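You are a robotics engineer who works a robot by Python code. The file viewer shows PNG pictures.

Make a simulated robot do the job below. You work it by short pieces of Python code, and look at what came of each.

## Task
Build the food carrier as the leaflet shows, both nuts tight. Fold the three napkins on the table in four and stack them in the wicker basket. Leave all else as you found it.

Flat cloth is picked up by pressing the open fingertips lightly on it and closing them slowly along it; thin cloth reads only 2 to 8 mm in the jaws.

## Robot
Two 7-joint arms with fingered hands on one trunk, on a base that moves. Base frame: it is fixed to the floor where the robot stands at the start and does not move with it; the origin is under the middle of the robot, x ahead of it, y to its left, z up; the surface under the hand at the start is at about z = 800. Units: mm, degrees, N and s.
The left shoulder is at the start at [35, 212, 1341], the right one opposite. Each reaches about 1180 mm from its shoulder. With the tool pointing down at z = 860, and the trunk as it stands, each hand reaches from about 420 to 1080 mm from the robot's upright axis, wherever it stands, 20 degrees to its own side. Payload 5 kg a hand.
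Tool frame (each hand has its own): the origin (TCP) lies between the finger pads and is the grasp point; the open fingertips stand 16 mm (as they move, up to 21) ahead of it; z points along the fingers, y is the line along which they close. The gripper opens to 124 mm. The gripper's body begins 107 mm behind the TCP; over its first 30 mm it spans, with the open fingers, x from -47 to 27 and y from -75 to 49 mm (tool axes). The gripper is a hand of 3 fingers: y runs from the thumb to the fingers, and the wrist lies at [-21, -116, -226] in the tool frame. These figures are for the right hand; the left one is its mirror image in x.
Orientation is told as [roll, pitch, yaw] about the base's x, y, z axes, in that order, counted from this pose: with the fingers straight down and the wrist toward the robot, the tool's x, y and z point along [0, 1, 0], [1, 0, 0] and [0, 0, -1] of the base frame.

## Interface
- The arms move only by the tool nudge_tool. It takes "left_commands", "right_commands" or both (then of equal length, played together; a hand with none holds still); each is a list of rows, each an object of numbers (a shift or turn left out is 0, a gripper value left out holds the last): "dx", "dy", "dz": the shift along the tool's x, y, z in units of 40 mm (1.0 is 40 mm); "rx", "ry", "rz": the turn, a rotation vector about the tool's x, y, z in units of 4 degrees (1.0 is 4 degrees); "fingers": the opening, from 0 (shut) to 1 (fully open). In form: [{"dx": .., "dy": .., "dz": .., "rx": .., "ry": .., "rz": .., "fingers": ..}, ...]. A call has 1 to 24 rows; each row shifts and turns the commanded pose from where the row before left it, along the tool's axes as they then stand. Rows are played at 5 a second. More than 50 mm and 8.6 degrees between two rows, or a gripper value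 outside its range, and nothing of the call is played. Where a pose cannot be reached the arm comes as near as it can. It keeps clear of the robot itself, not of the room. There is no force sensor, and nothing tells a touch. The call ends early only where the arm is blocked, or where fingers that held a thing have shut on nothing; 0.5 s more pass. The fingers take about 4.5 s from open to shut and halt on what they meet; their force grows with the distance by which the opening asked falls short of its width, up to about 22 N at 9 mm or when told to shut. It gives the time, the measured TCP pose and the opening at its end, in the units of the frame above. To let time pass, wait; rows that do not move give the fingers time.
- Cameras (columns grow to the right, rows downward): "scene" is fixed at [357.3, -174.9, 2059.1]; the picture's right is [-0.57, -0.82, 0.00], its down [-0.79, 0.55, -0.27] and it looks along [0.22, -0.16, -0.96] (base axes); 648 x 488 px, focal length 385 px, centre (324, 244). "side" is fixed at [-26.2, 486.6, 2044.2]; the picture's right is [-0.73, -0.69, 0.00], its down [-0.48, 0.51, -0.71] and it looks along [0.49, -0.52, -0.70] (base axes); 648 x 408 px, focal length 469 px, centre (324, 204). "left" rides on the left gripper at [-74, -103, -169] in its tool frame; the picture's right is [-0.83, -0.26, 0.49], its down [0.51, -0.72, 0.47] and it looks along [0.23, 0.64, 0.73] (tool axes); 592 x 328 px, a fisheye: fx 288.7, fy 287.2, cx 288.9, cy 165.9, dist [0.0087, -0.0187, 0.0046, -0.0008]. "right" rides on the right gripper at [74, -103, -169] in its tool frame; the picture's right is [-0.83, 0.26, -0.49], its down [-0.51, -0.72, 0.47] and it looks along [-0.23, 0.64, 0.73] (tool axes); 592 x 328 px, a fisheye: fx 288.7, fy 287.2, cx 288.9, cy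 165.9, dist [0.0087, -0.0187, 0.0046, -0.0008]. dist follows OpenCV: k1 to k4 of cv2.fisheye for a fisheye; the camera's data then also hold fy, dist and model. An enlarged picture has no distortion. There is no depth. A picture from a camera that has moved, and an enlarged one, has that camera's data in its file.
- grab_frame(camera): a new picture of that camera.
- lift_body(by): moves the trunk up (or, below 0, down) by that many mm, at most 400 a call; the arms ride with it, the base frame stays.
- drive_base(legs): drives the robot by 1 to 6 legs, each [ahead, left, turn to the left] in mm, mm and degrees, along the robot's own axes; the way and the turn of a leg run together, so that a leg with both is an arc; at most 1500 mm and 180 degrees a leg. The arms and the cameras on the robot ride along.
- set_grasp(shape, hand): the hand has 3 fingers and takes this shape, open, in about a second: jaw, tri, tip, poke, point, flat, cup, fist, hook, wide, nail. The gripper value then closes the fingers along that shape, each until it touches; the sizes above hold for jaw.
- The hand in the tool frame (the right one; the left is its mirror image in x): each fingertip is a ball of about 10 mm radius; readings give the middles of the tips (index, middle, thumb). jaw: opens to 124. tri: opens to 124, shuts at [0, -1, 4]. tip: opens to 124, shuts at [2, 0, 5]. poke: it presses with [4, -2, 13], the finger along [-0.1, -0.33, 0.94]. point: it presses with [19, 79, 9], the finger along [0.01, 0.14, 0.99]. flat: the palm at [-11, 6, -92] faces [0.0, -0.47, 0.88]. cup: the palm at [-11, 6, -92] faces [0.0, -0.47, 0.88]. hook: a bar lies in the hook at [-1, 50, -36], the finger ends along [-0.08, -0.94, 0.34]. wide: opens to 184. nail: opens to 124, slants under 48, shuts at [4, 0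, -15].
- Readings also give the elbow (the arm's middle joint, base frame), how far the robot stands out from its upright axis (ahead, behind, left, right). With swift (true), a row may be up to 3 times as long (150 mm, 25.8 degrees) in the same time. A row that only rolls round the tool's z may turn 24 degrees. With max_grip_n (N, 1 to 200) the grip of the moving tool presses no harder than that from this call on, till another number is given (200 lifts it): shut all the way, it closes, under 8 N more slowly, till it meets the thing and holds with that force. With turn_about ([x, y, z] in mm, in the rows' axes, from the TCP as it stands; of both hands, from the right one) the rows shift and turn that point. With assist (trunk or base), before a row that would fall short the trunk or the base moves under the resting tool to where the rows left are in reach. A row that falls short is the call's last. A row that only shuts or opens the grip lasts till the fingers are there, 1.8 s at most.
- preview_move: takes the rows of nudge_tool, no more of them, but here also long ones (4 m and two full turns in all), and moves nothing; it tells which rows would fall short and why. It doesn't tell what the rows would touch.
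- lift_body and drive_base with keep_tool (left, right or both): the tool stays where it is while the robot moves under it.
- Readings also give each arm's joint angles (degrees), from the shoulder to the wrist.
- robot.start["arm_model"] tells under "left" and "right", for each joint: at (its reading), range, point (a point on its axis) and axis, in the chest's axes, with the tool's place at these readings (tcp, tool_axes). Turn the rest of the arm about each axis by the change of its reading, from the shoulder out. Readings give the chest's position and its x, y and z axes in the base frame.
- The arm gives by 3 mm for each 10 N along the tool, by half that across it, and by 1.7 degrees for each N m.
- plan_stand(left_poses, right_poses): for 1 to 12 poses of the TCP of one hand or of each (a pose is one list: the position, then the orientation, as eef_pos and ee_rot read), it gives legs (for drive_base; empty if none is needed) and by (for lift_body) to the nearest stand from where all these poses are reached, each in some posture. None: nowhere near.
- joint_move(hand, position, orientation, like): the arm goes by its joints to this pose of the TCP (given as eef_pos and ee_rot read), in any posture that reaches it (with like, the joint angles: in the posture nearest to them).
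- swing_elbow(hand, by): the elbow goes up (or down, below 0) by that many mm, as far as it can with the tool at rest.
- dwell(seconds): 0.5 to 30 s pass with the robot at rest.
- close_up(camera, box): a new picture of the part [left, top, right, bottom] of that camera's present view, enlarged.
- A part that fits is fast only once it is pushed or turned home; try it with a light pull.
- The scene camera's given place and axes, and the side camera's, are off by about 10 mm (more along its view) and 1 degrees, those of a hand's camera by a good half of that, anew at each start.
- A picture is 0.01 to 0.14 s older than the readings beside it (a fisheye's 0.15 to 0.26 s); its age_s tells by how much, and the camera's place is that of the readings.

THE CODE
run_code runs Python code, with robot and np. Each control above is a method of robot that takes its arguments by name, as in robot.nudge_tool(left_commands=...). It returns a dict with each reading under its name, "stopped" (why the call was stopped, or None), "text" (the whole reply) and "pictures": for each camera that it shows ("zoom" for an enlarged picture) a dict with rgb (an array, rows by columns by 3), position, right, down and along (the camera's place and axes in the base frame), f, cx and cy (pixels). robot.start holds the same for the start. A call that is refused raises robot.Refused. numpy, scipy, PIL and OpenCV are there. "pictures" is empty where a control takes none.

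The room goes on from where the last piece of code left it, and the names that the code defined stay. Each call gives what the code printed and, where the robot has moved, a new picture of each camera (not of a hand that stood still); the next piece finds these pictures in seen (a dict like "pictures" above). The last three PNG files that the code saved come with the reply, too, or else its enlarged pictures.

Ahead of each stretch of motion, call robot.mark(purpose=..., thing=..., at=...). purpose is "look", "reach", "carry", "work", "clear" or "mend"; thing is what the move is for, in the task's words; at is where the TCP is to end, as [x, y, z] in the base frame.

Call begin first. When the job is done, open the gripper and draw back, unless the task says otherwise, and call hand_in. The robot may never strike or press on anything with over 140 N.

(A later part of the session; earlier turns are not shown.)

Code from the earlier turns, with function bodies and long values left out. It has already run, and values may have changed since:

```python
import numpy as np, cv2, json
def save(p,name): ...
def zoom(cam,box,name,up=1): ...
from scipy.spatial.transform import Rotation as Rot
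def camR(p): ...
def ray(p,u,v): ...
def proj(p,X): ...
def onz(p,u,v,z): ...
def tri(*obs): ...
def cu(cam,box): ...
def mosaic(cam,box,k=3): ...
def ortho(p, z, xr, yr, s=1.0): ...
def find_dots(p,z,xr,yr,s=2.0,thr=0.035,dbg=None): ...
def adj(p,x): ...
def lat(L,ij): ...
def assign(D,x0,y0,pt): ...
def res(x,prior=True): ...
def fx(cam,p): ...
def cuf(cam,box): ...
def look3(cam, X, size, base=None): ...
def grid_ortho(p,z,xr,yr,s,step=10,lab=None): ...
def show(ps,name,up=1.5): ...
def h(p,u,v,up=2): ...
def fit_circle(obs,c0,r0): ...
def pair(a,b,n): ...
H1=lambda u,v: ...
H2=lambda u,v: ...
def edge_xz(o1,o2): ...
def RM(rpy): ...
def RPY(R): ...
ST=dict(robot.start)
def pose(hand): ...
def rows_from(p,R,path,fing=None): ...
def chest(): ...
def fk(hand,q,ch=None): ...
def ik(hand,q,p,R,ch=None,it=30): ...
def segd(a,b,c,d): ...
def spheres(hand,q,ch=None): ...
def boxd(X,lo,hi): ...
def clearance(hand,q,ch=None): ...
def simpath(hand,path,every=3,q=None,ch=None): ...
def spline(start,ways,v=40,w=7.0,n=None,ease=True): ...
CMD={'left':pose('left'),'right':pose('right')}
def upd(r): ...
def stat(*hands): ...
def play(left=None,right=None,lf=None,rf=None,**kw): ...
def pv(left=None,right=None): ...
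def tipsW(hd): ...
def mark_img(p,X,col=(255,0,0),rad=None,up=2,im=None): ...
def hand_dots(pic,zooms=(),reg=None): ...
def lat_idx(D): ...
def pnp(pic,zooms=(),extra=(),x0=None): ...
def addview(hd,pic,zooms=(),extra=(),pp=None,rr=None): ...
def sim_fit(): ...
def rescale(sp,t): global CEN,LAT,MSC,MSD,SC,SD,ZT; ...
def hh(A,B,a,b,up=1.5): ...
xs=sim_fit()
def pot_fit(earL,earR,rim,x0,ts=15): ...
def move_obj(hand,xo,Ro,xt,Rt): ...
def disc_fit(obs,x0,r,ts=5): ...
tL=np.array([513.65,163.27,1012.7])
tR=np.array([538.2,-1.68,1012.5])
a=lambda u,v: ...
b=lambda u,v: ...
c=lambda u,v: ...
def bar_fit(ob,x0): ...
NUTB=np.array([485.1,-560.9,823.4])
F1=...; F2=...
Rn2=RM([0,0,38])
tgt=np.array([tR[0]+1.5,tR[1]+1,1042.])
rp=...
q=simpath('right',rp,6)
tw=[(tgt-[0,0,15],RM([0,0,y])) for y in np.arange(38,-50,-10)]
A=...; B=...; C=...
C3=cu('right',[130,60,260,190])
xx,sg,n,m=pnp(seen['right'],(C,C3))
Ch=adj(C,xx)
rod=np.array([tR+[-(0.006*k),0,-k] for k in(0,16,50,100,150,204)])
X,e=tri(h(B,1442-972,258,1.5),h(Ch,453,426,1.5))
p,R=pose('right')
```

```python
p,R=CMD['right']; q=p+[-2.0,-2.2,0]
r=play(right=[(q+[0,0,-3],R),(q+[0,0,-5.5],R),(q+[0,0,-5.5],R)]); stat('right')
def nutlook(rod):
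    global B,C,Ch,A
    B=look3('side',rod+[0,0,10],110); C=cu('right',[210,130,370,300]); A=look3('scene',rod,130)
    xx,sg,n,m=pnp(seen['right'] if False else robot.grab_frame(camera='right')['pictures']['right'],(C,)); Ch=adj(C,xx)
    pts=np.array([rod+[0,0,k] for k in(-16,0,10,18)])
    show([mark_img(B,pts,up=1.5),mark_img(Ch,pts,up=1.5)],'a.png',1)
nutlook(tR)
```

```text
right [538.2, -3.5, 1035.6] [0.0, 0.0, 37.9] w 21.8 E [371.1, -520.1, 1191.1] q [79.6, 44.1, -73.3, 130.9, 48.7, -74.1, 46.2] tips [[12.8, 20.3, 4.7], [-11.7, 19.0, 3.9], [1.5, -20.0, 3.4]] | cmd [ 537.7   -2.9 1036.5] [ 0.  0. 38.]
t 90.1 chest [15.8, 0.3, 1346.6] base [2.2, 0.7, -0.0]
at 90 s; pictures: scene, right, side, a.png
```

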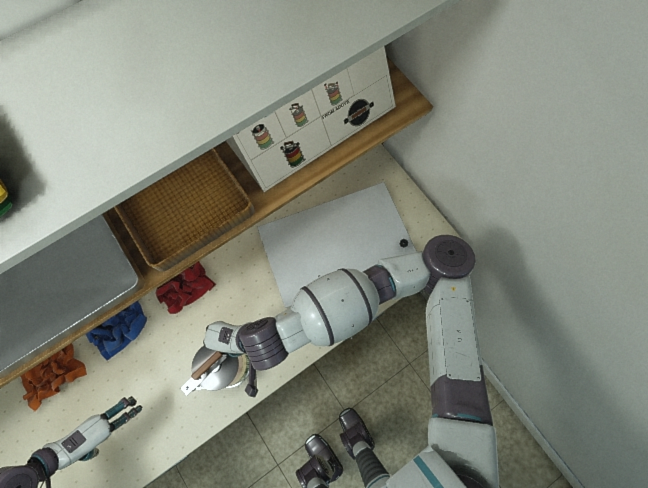

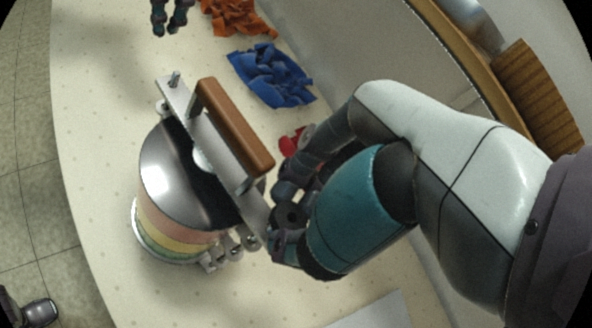

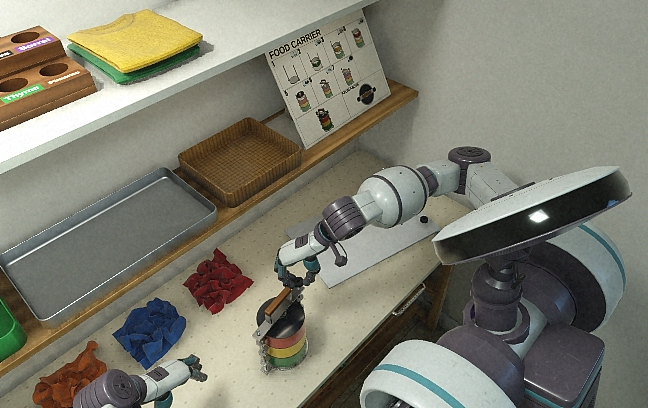

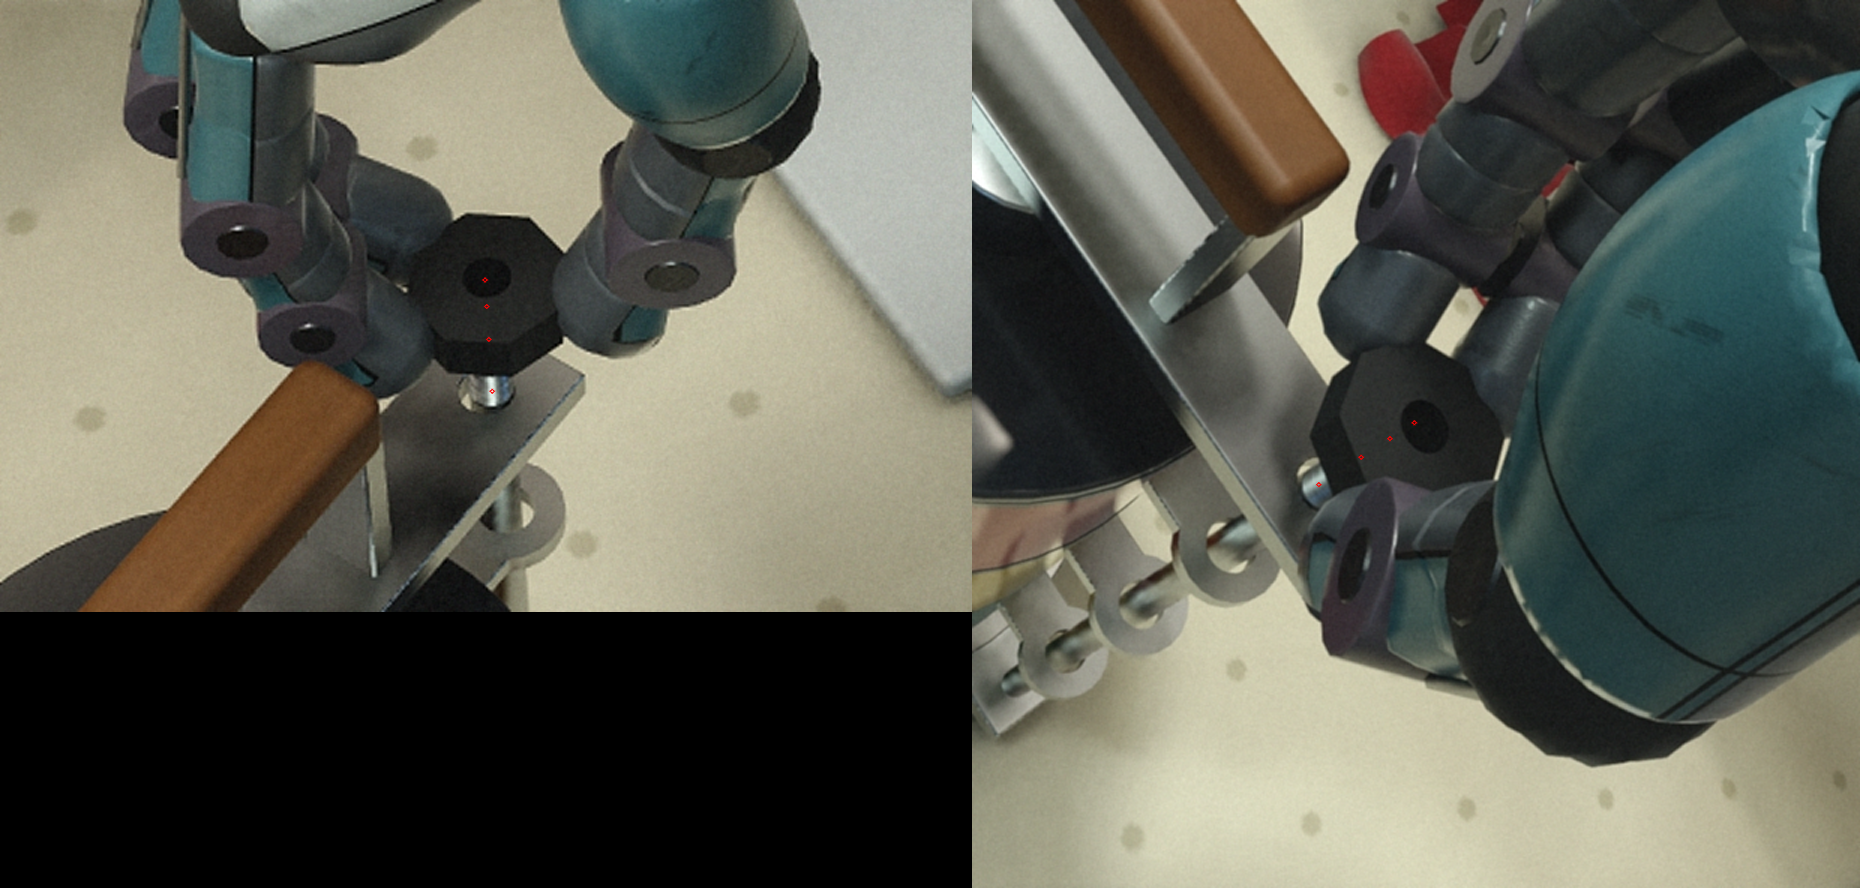

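```python
X,e=tri(h(B,486,277,1.5),h(Ch,453,426,1.5)); print(X,e,X-tR); 
print(onz(*h(Ch,453,426,1.5),1031.7)-tR,onz(*h(B,486,277,1.5),1031.7)-tR)
p,R=CMD['right']; q=p+[-0.5,0.9,0]
robot.mark(purpose='work',thing='screw the first nut onto the right rod',at=[float(q[0]),float(q[1]),1018])
r=play(right=[(q+[0,0,-1],R),(q+[0,0,-4],R),(q+[0,0,-7],R),(q+[0,0,-8],R)]); stat('right')
nutlook(tR)
```

```text
[ 539.36   -2.81 1030.02] [0.6, 0.6] [ 1.16 -1.13 17.52]
[ 0.69 -1.37 19.2 ] [-0.47  0.03 19.2 ]
right [538.0, -2.6, 1027.6] [0.0, 0.0, 37.9] w 21.8 E [368.8, -519.1, 1185.9] q [78.9, 43.9, -73.7, 130.7, 47.7, -73.7, 46.2] tips [[12.8, 20.3, 4.7], [-11.7, 19.0, 3.9], [0.0, -20.1, 3.1]] | cmd [ 537.2   -2.  1028.5] [ 0.  0. 38.]
t 91.2 chest [15.8, -0.0, 1346.6] base [2.2, 0.7, -0.0]
at 91 s; pictures: scene, right, side, a.png
```

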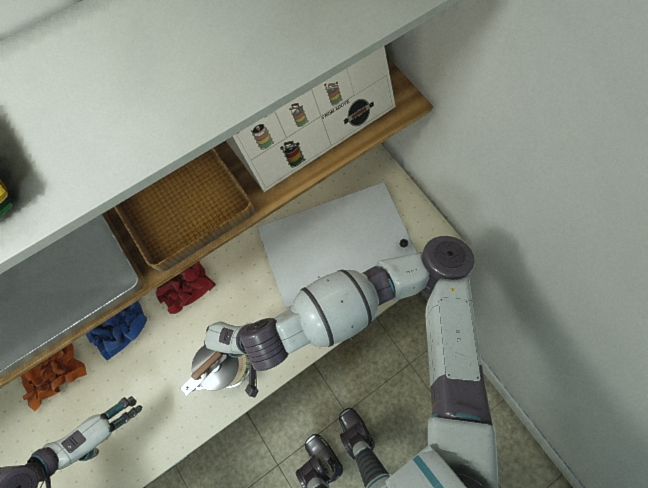

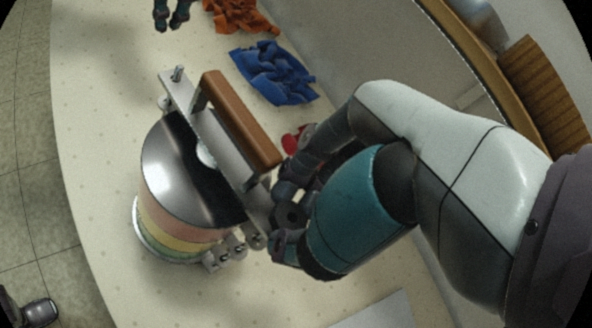

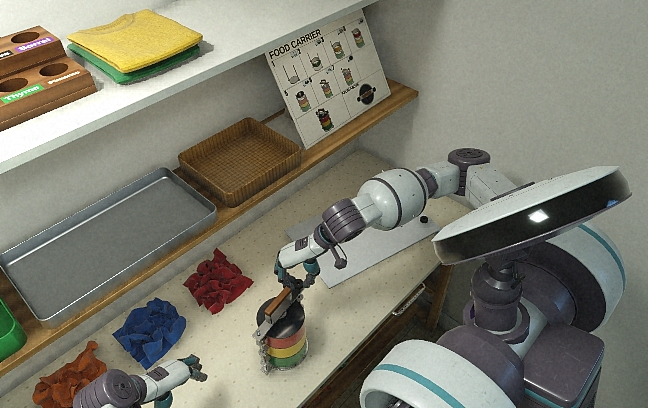

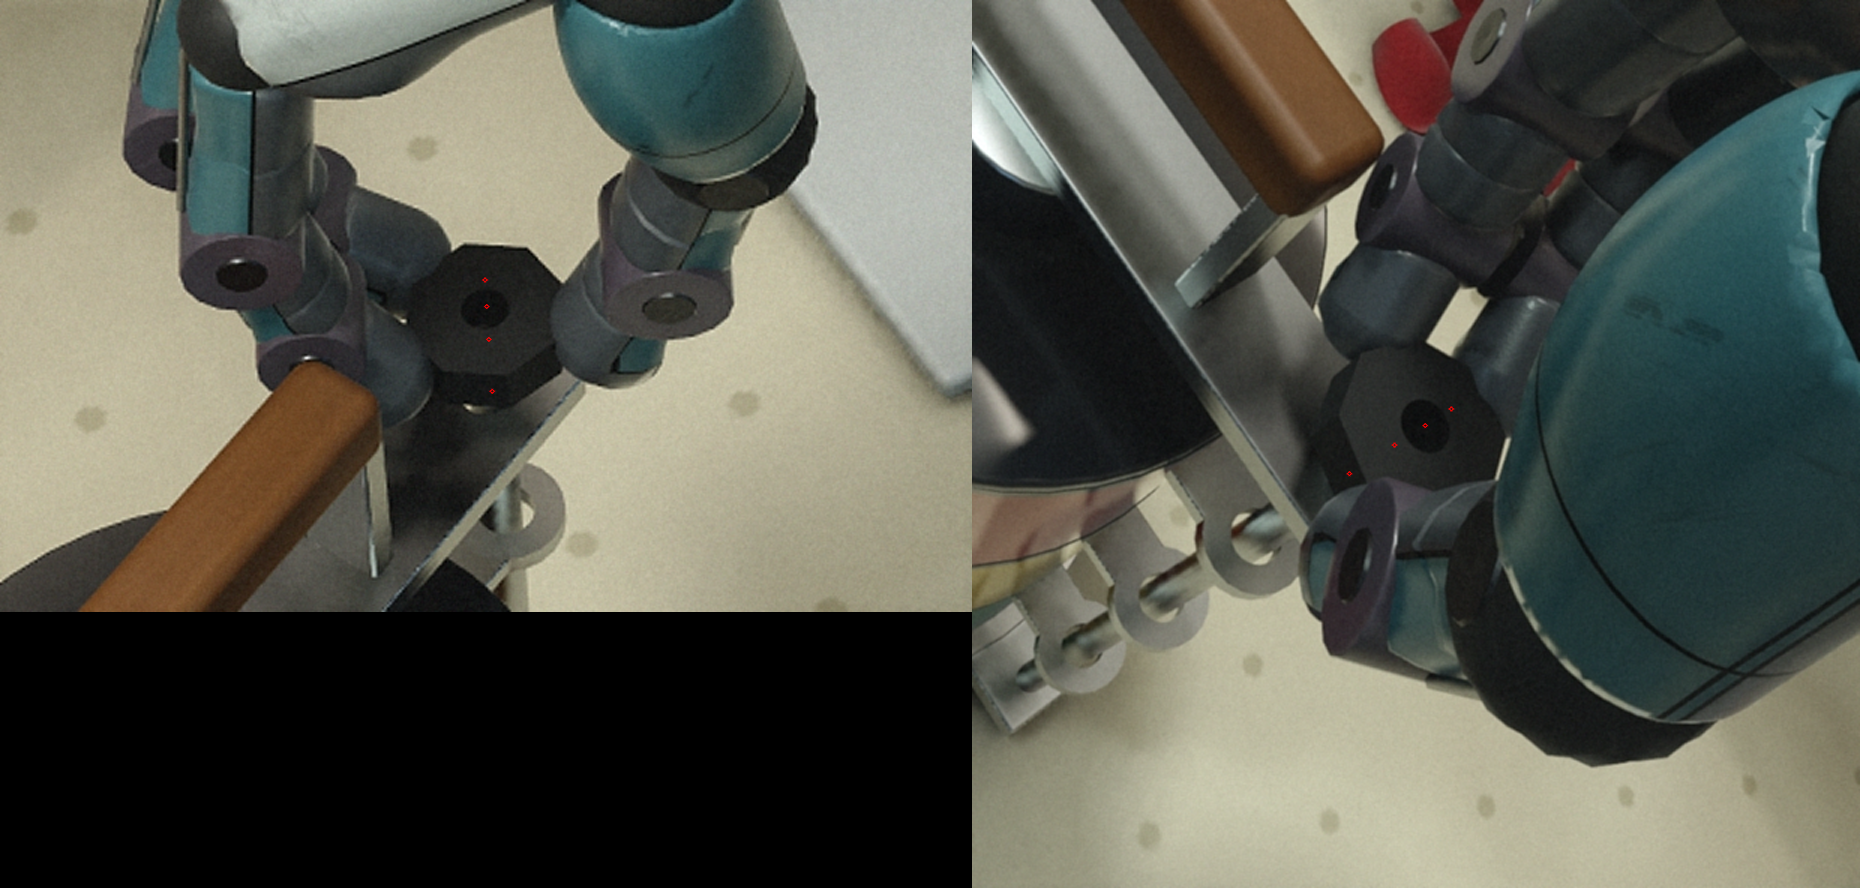

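```python
p,R=CMD['right']; R2=RM([0,0,35])
r=play(right=[(p+[0,0,-3],R2),(p+[0,0,-5.5],R2),(p+[0,0,-5.5],R2)]); stat('right')
nutlook(tR)
```

```text
right [538.3, -2.5, 1021.8] [0.0, 0.0, 35.0] w 21.8 E [368.9, -516.0, 1180.1] q [78.1, 43.4, -73.8, 130.9, 45.4, -75.3, 49.4] tips [[12.8, 20.3, 4.7], [-11.7, 19.0, 3.9], [0.0, -20.1, 3.1]] | cmd [ 537.2   -2.  1023. ] [ 0.  0. 35.]
t 92.2 chest [15.9, -0.0, 1346.6] base [2.2, 0.7, -0.0]
at 92 s; pictures: scene, right, side, a.png
```

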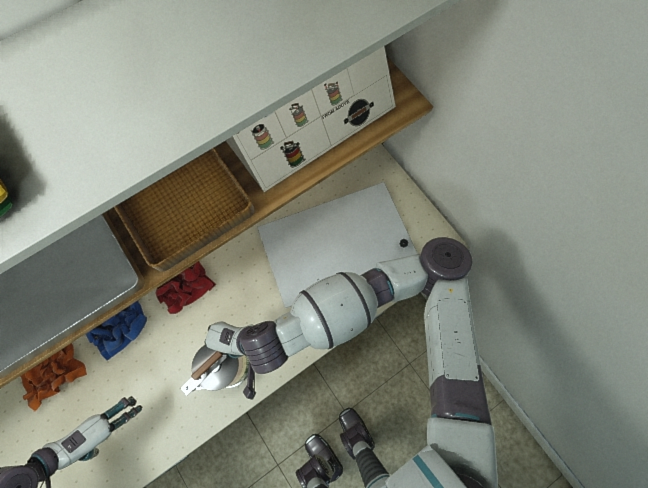

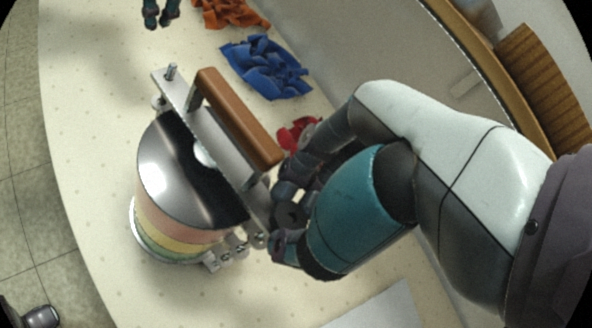

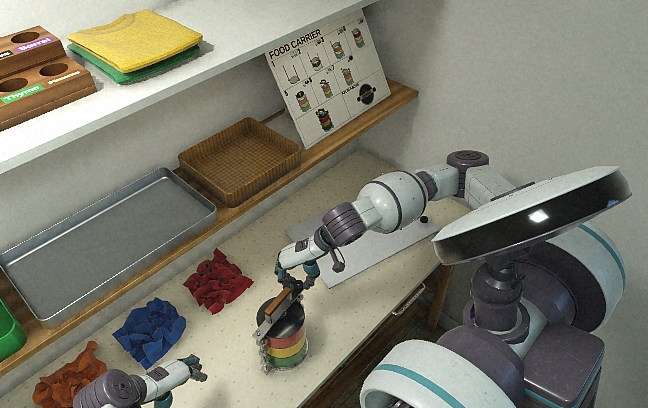

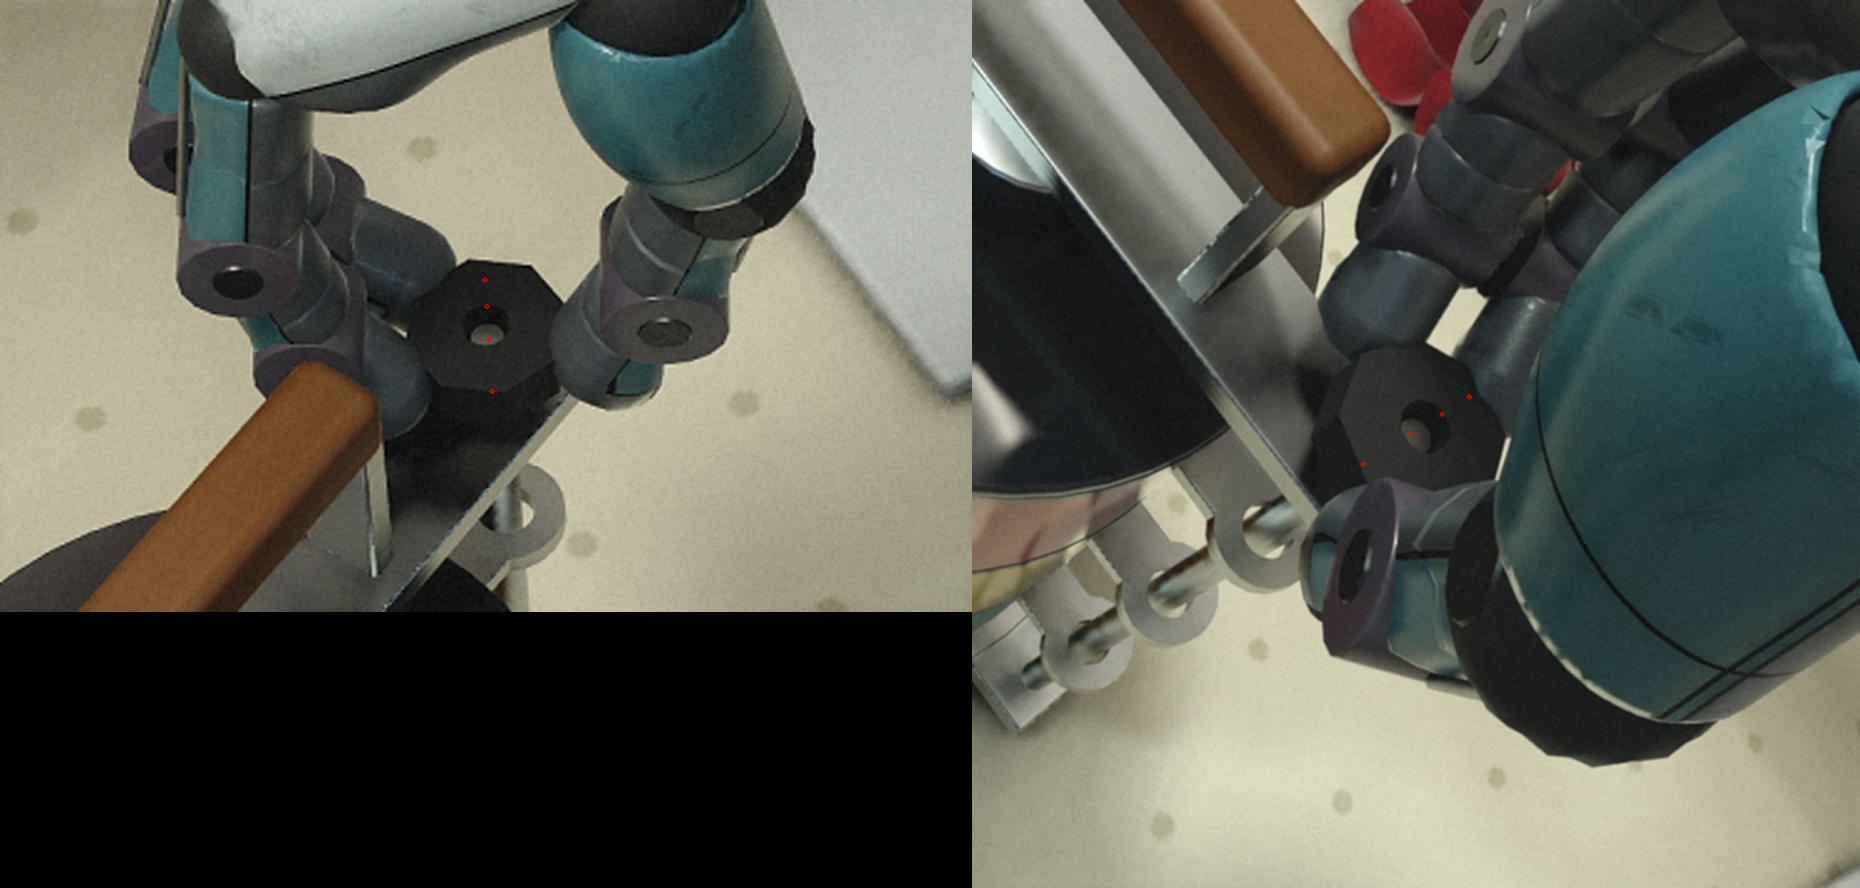

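```python
p,R=CMD['right']
r=play(right=[(p+[0,0,-2.5],R),(p+[0,0,-4],R),(p+[0,0,-4],R)]); stat('right')
nutlook(tR)
```

```text
right [538.3, -3.0, 1020.3] [0.0, -0.1, 34.9] w 21.8 E [369.1, -516.1, 1178.9] q [77.9, 43.5, -73.8, 130.9, 45.0, -75.2, 49.4] tips [[12.7, 18.6, 5.5], [-11.7, 19.0, 3.9], [0.0, -20.1, 3.1]] | cmd [ 537.2   -2.  1019. ] [ 0.  0. 35.]
t 92.9 chest [15.5, -0.2, 1346.7] base [2.2, 0.7, -0.0]
at 93 s; pictures: scene, side, a.png
```

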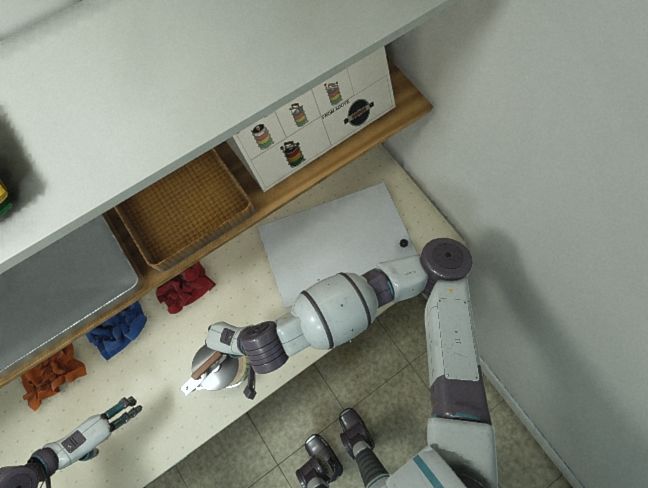

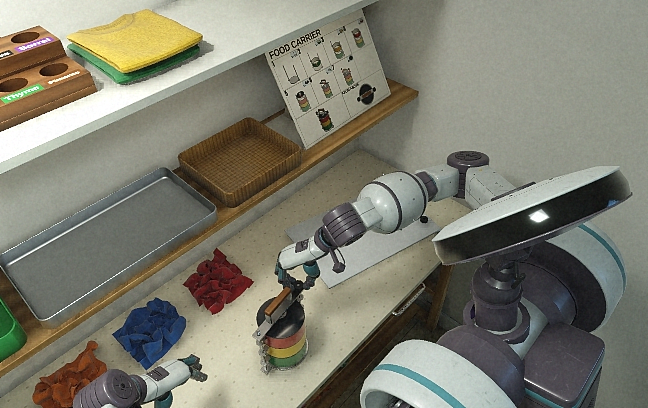

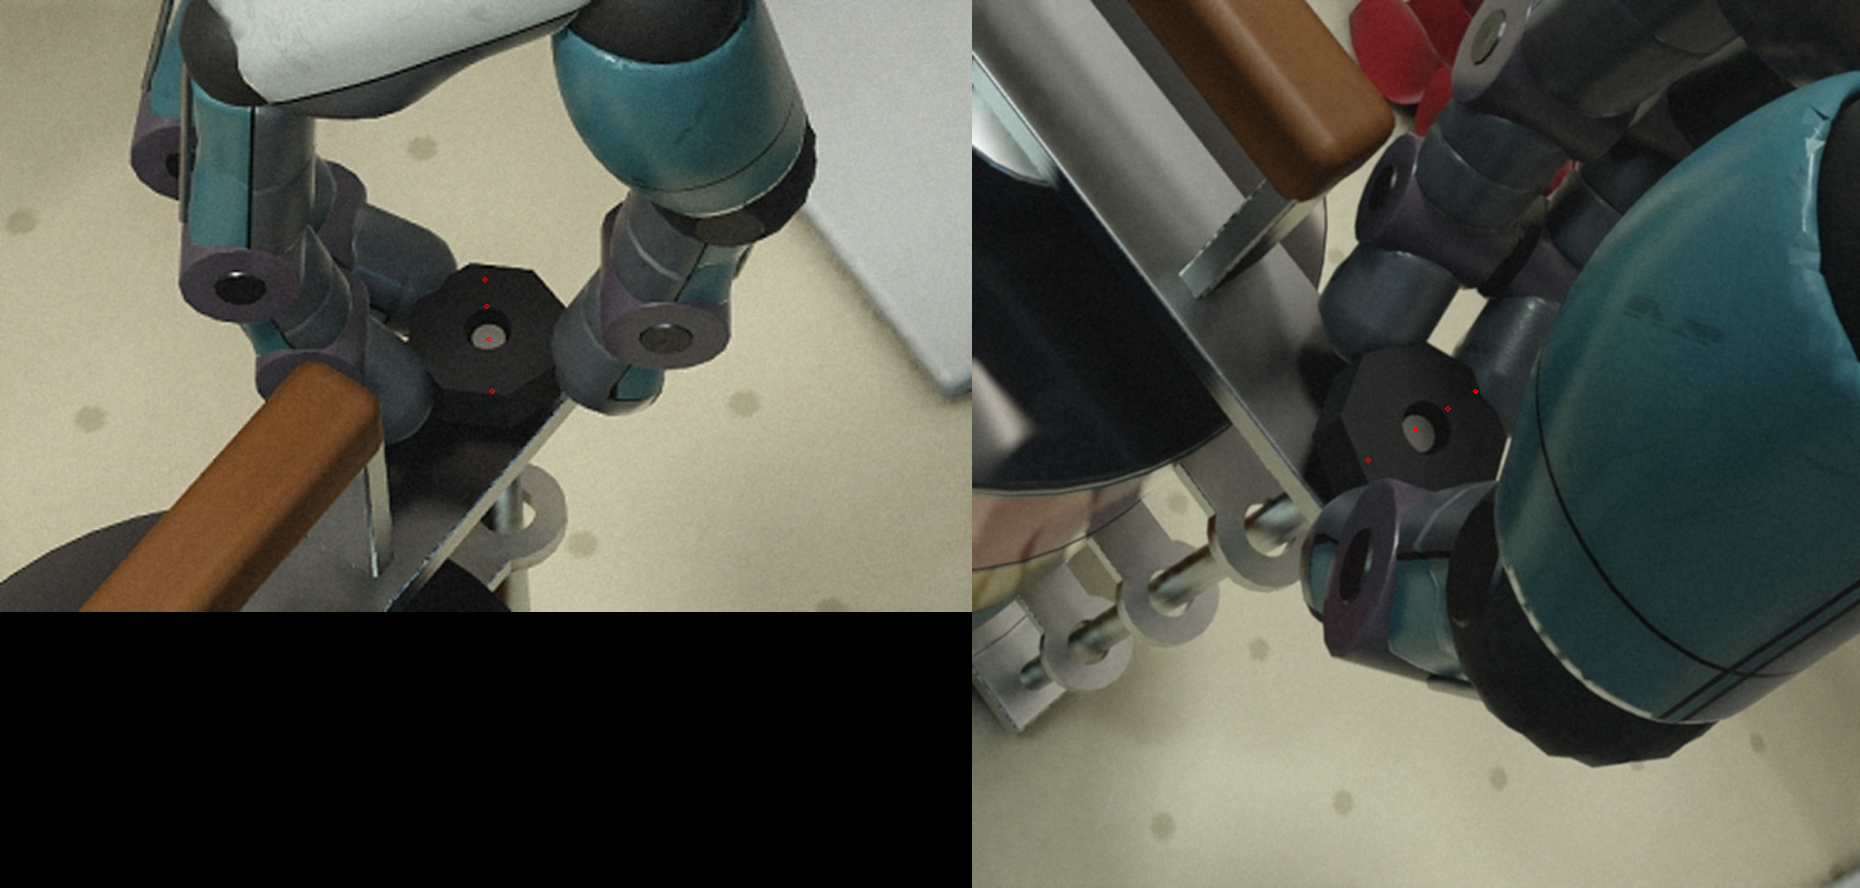

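```python
def roll(hand,deg,step=10,dz=0,**kw):
    p,R=CMD[hand]; n=int(np.ceil(abs(deg)/step))
    path=[(p,Rot.from_euler('z',deg*(i+1)/n,degrees=True).as_matrix()@R) for i in range(n)]
    return path
pth=roll('right',-72,9)
pv(right=pth)
r=play(right=pth+[pth[-1]],rf=0.0,max_grip_n=200); stat('right')
nutlook(tR)
F1=look3('scene',[526,81,1000],260); F2=look3('side',[526,81,960],260)
show([mark_img(F1,np.vstack([tL,tR]),rad=6,up=1.5),mark_img(F2,np.vstack([tL,tR]),rad=6,up=1.5)],'c.png',1)
```

```text
every row is in reach
right fingertips at the last pose, as now bent (base frame): [[561.0, -4.0, 1013.0], [546.0, -24.0, 1014.0], [522.0, 10.0, 1015.0]]
right [537.5, -1.4, 1019.8] [0.1, -0.2, -36.8] w 20.7 E [472.2, -389.9, 1257.8] q [94.8, 26.1, -93.2, 125.6, 50.5, -115.3, 130.7] tips [[12.7, 18.6, 5.5], [-13.0, 17.7, 3.8], [1.2, -20.6, 2.3]] | cmd [ 537.2   -2.  1019. ] [  0.   0. -37.]
t 95.2 chest [15.3, -0.1, 1346.6] base [2.2, 0.7, -0.0]
at 95 s; pictures: scene, right, side, a.png, c.png
```

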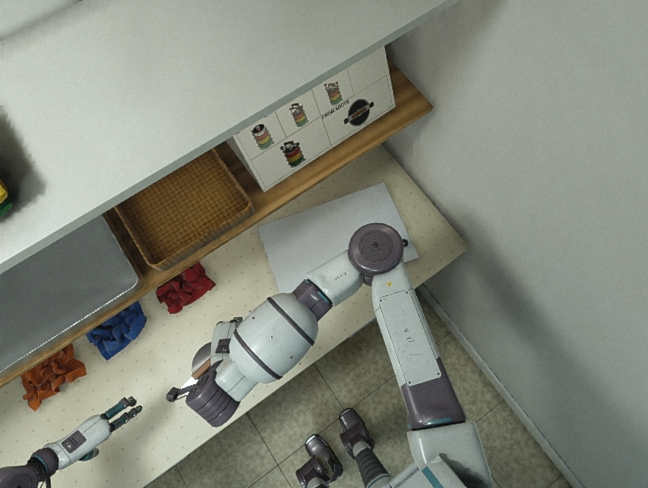

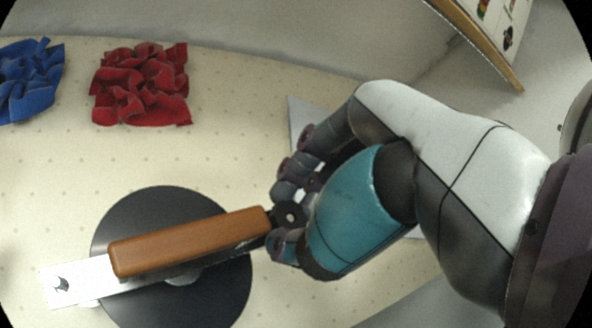

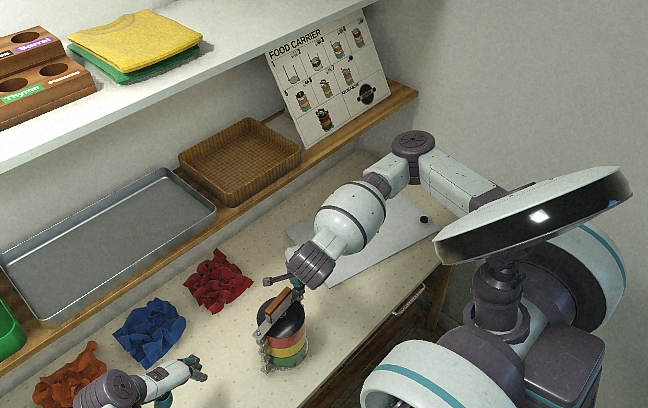

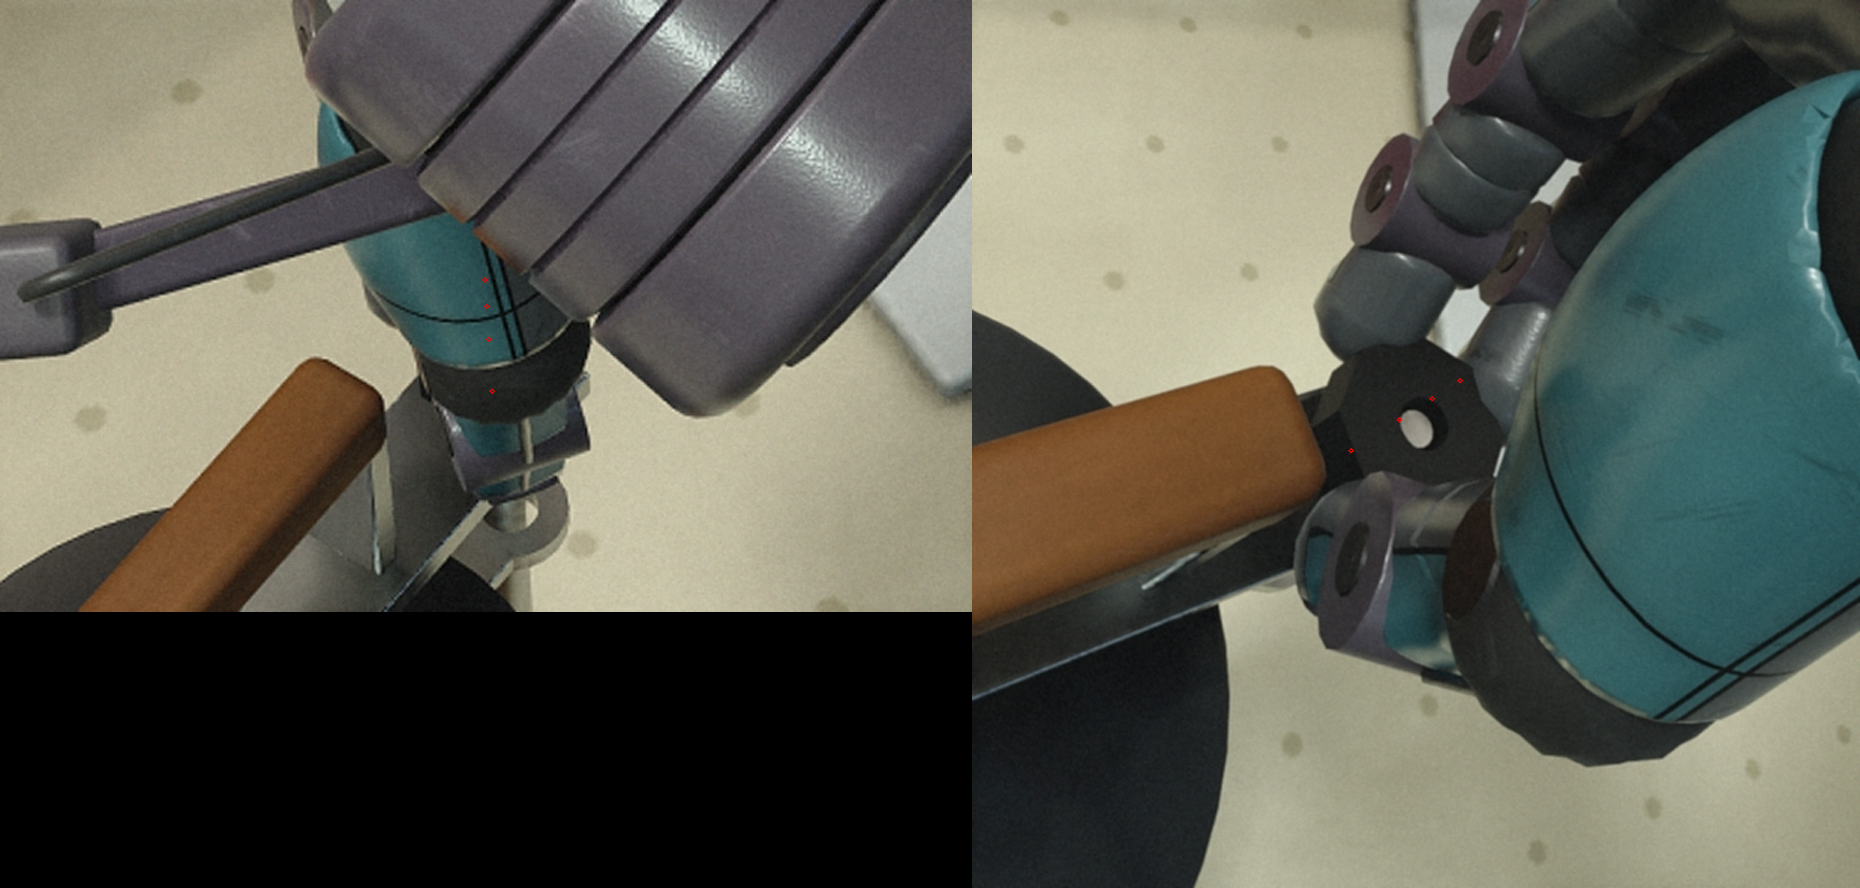

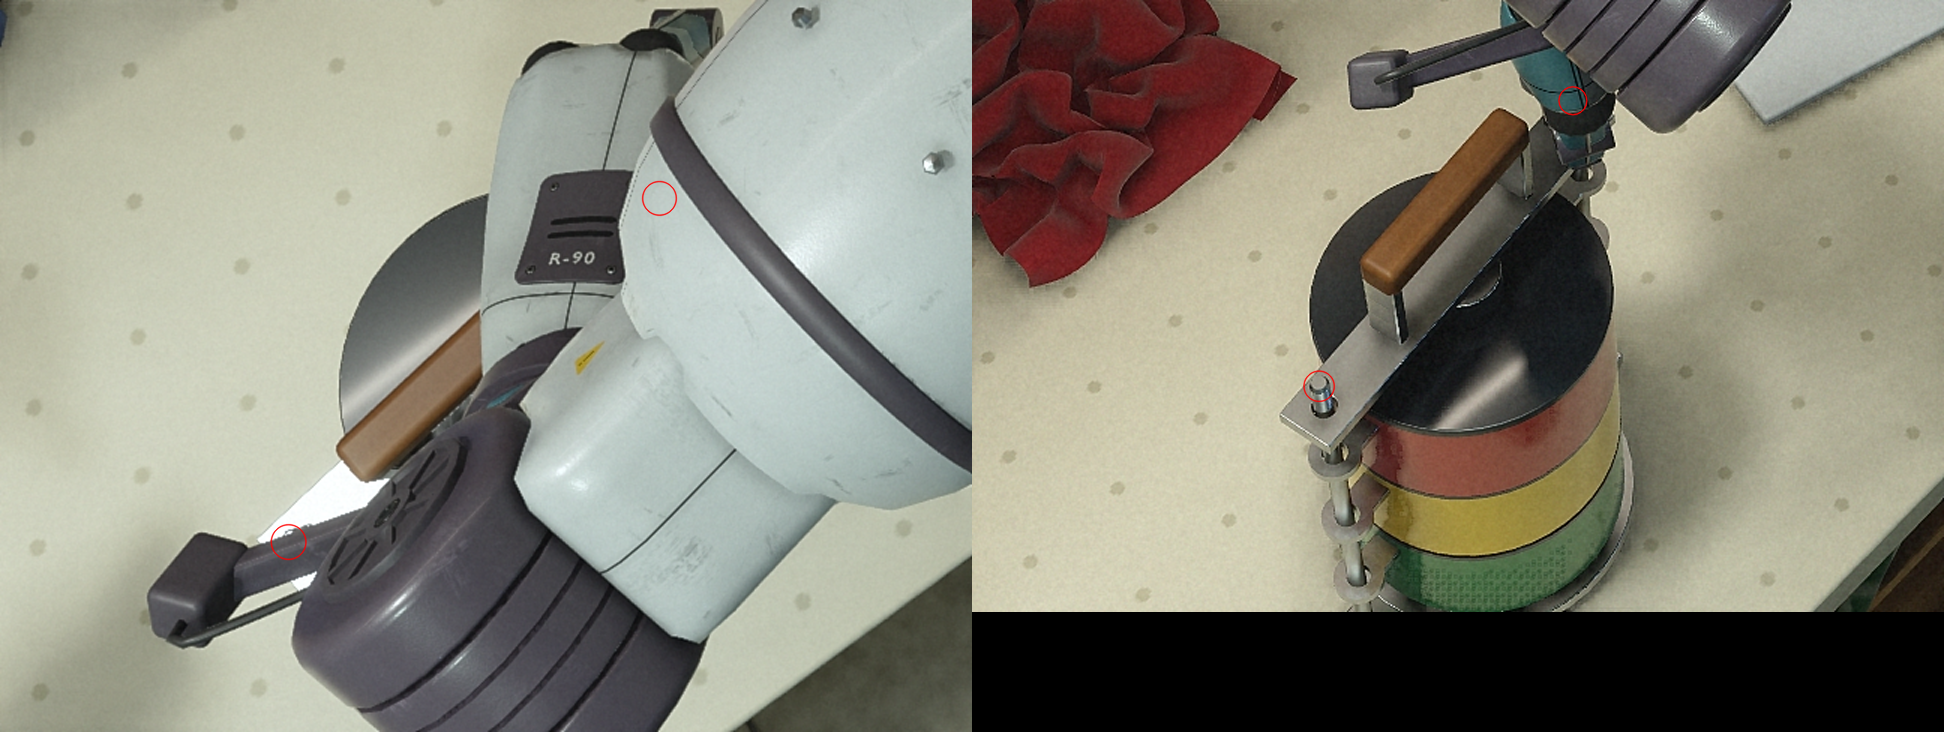

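```python
def stroke(c,y0,y1,zg,press=1.2,step=10):
    hand='right'; p,R=CMD[hand]; ycur=RPY(R)[2]
    pg=np.array([c[0],c[1],zg])
    r=play(right=[(p,R)],rf=[0.31])
    n=int(np.ceil(abs(y0-ycur)/20)); 
    path=[(p,RM([0,0,ycur+(y0-ycur)*(i+1)/n])) for i in range(n)]
    path+=[(pg,RM([0,0,y0]))]
    r=play(right=path+[path[-1]],rf=[None]*len(path)+[0.0])
    if r['stopped']: return r
    print('gripped',ST['right_eef_pos'],ST['right_width'],ST['right_fingertips'])
    global Cg; Cg=cu('right',[240,170,340,270])
    n=int(np.ceil(abs(y1-y0)/step)); pp=pg-[0,0,press]
    path=[(pp,RM([0,0,y0-5]))]+[(pp,RM([0,0,y0-5+(y1-y0+5)*(i+1)/n])) for i in range(n)]
    r=play(right=path+[path[-1]]); stat('right'); 
    global Ce; Ce=cu('right',[240,170,340,270])
    return r
def bright(p): return np.clip((p['rgb']/255.)**0.6*255,0,255).astype(np.uint8)
def carrier_look(name='c.png'):
    global F1,F2
    F1=look3('scene',[526,81,1000],260); F2=look3('side',[526,81,960],260)
    show([mark_img(F1,np.vstack([tL,tR]),rad=6,up=1.5),mark_img(F2,np.vstack([tL,tR]),rad=6,up=1.5)],name,1)
C0=cu('right',[240,170,340,270])
r=stroke([537.2,-2.0],36,-42,1020.0)
show([bright(C0),bright(Cg),bright(Ce)],'a.png',1); carrier_look()
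```

```text
gripped [538.1, -2.3, 1018.9] 21.4 [[13.1, 20.1, 3.7], [-12.2, 17.9, 4.7], [-0.7, -20.6, 2.9]]
right [537.9, -1.5, 1017.9] [0.0, 0.1, -42.3] w 20.4 E [488.3, -370.8, 1330.0] q [105.1, 23.6, -102.9, 124.1, 60.2, -109.2, 141.8] tips [[12.9, 19.1, 4.5], [-12.8, 17.4, 3.9], [0.9, -19.7, 2.9]] | cmd [ 537.2   -2.  1018.8] [  0.   0. -42.]
t 101.9 chest [16.3, 0.1, 1345.8] base [2.2, 0.7, -0.0]
at 102 s; pictures: scene, right, side, a.png, c.png
```

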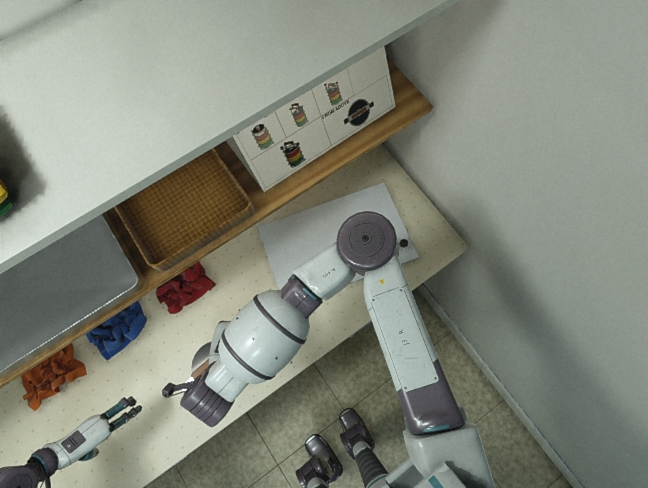

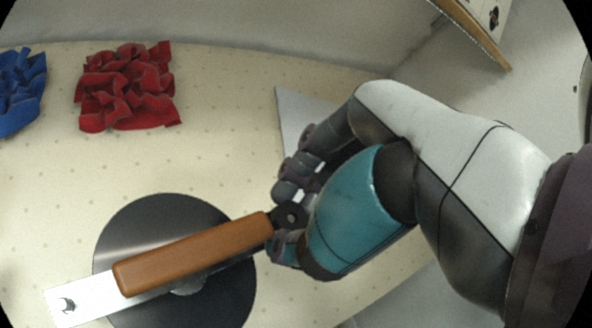

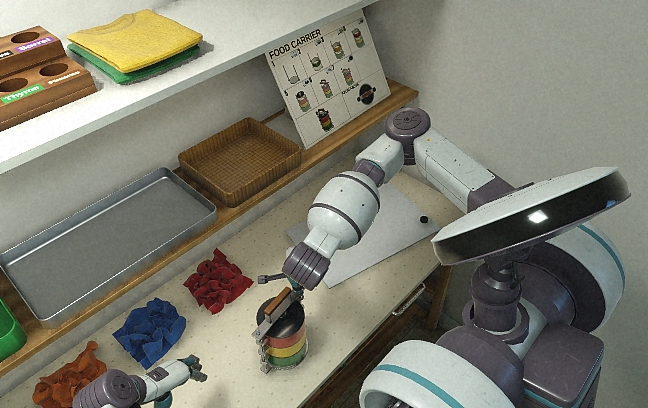

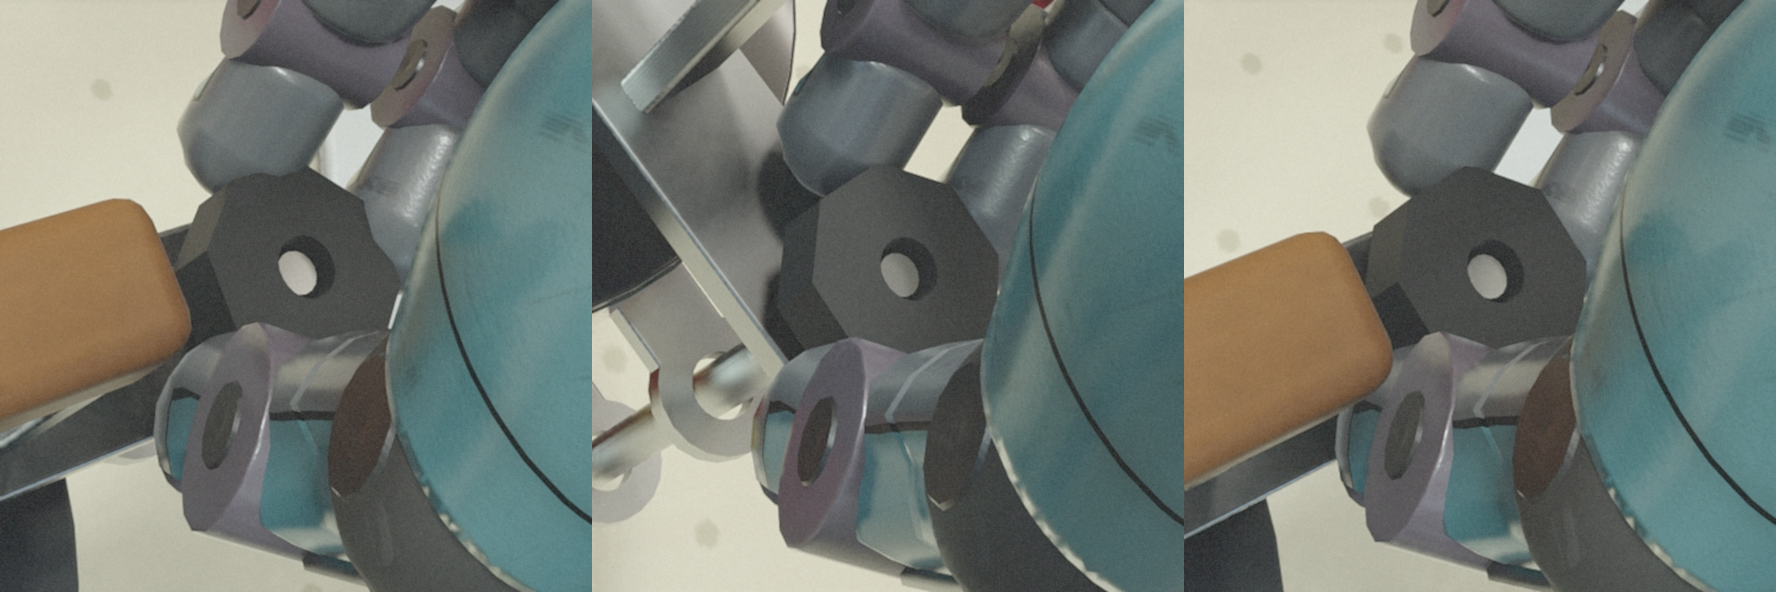

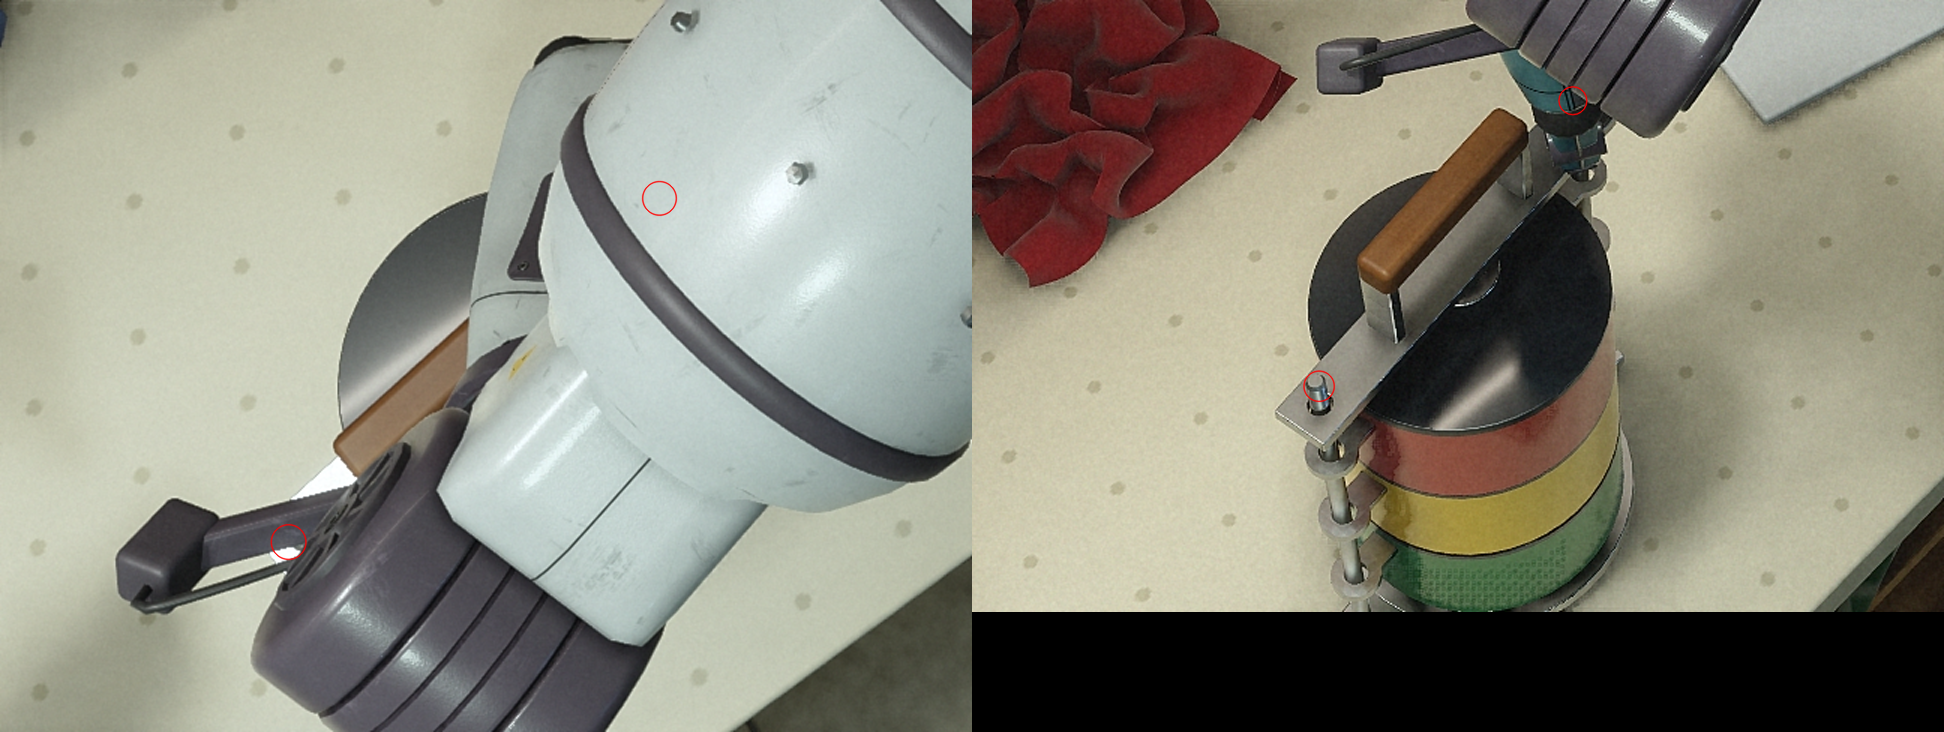

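```python
MR=xs[11:17].copy()
def toolcam(p,hand='right',tcp=None,Rt=None):
    # camera in the tool frame (constant), from a picture taken at the present pose
    if tcp is None: tcp,Rt=pose(hand)
    q=dict(p); M=MR if hand=='right' else xs[5:11]
    Rc=Rot.from_rotvec(np.radians(M[3:])).as_matrix()@Rt.T@camR(p)
    F=np.array([[0,1,0],[1,0,0],[0,0,-1.]])  # show as seen from above: up = tool y, left = tool x
    q['position']=F@(Rt.T@(np.array(p['position'])-tcp)+M[:3]); q['right'],q['down'],q['along']=(F@Rc).T; return q
TC=toolcam(Ce)
def nutview(p,z=-4):
    q=dict(TC); q['rgb']=np.clip((p['rgb']/255.)**0.5*255*1.2,0,255).astype(np.uint8)
    for k in('f','cx','cy'): q[k]=p[k]
    return grid_ortho(q,z,(-22,22),(-22,22),14,5,10)
show([nutview(C0),nutview(Cg),nutview(Ce)],'a.png',1)
```

```text
at 102 s; pictures: a.png
```

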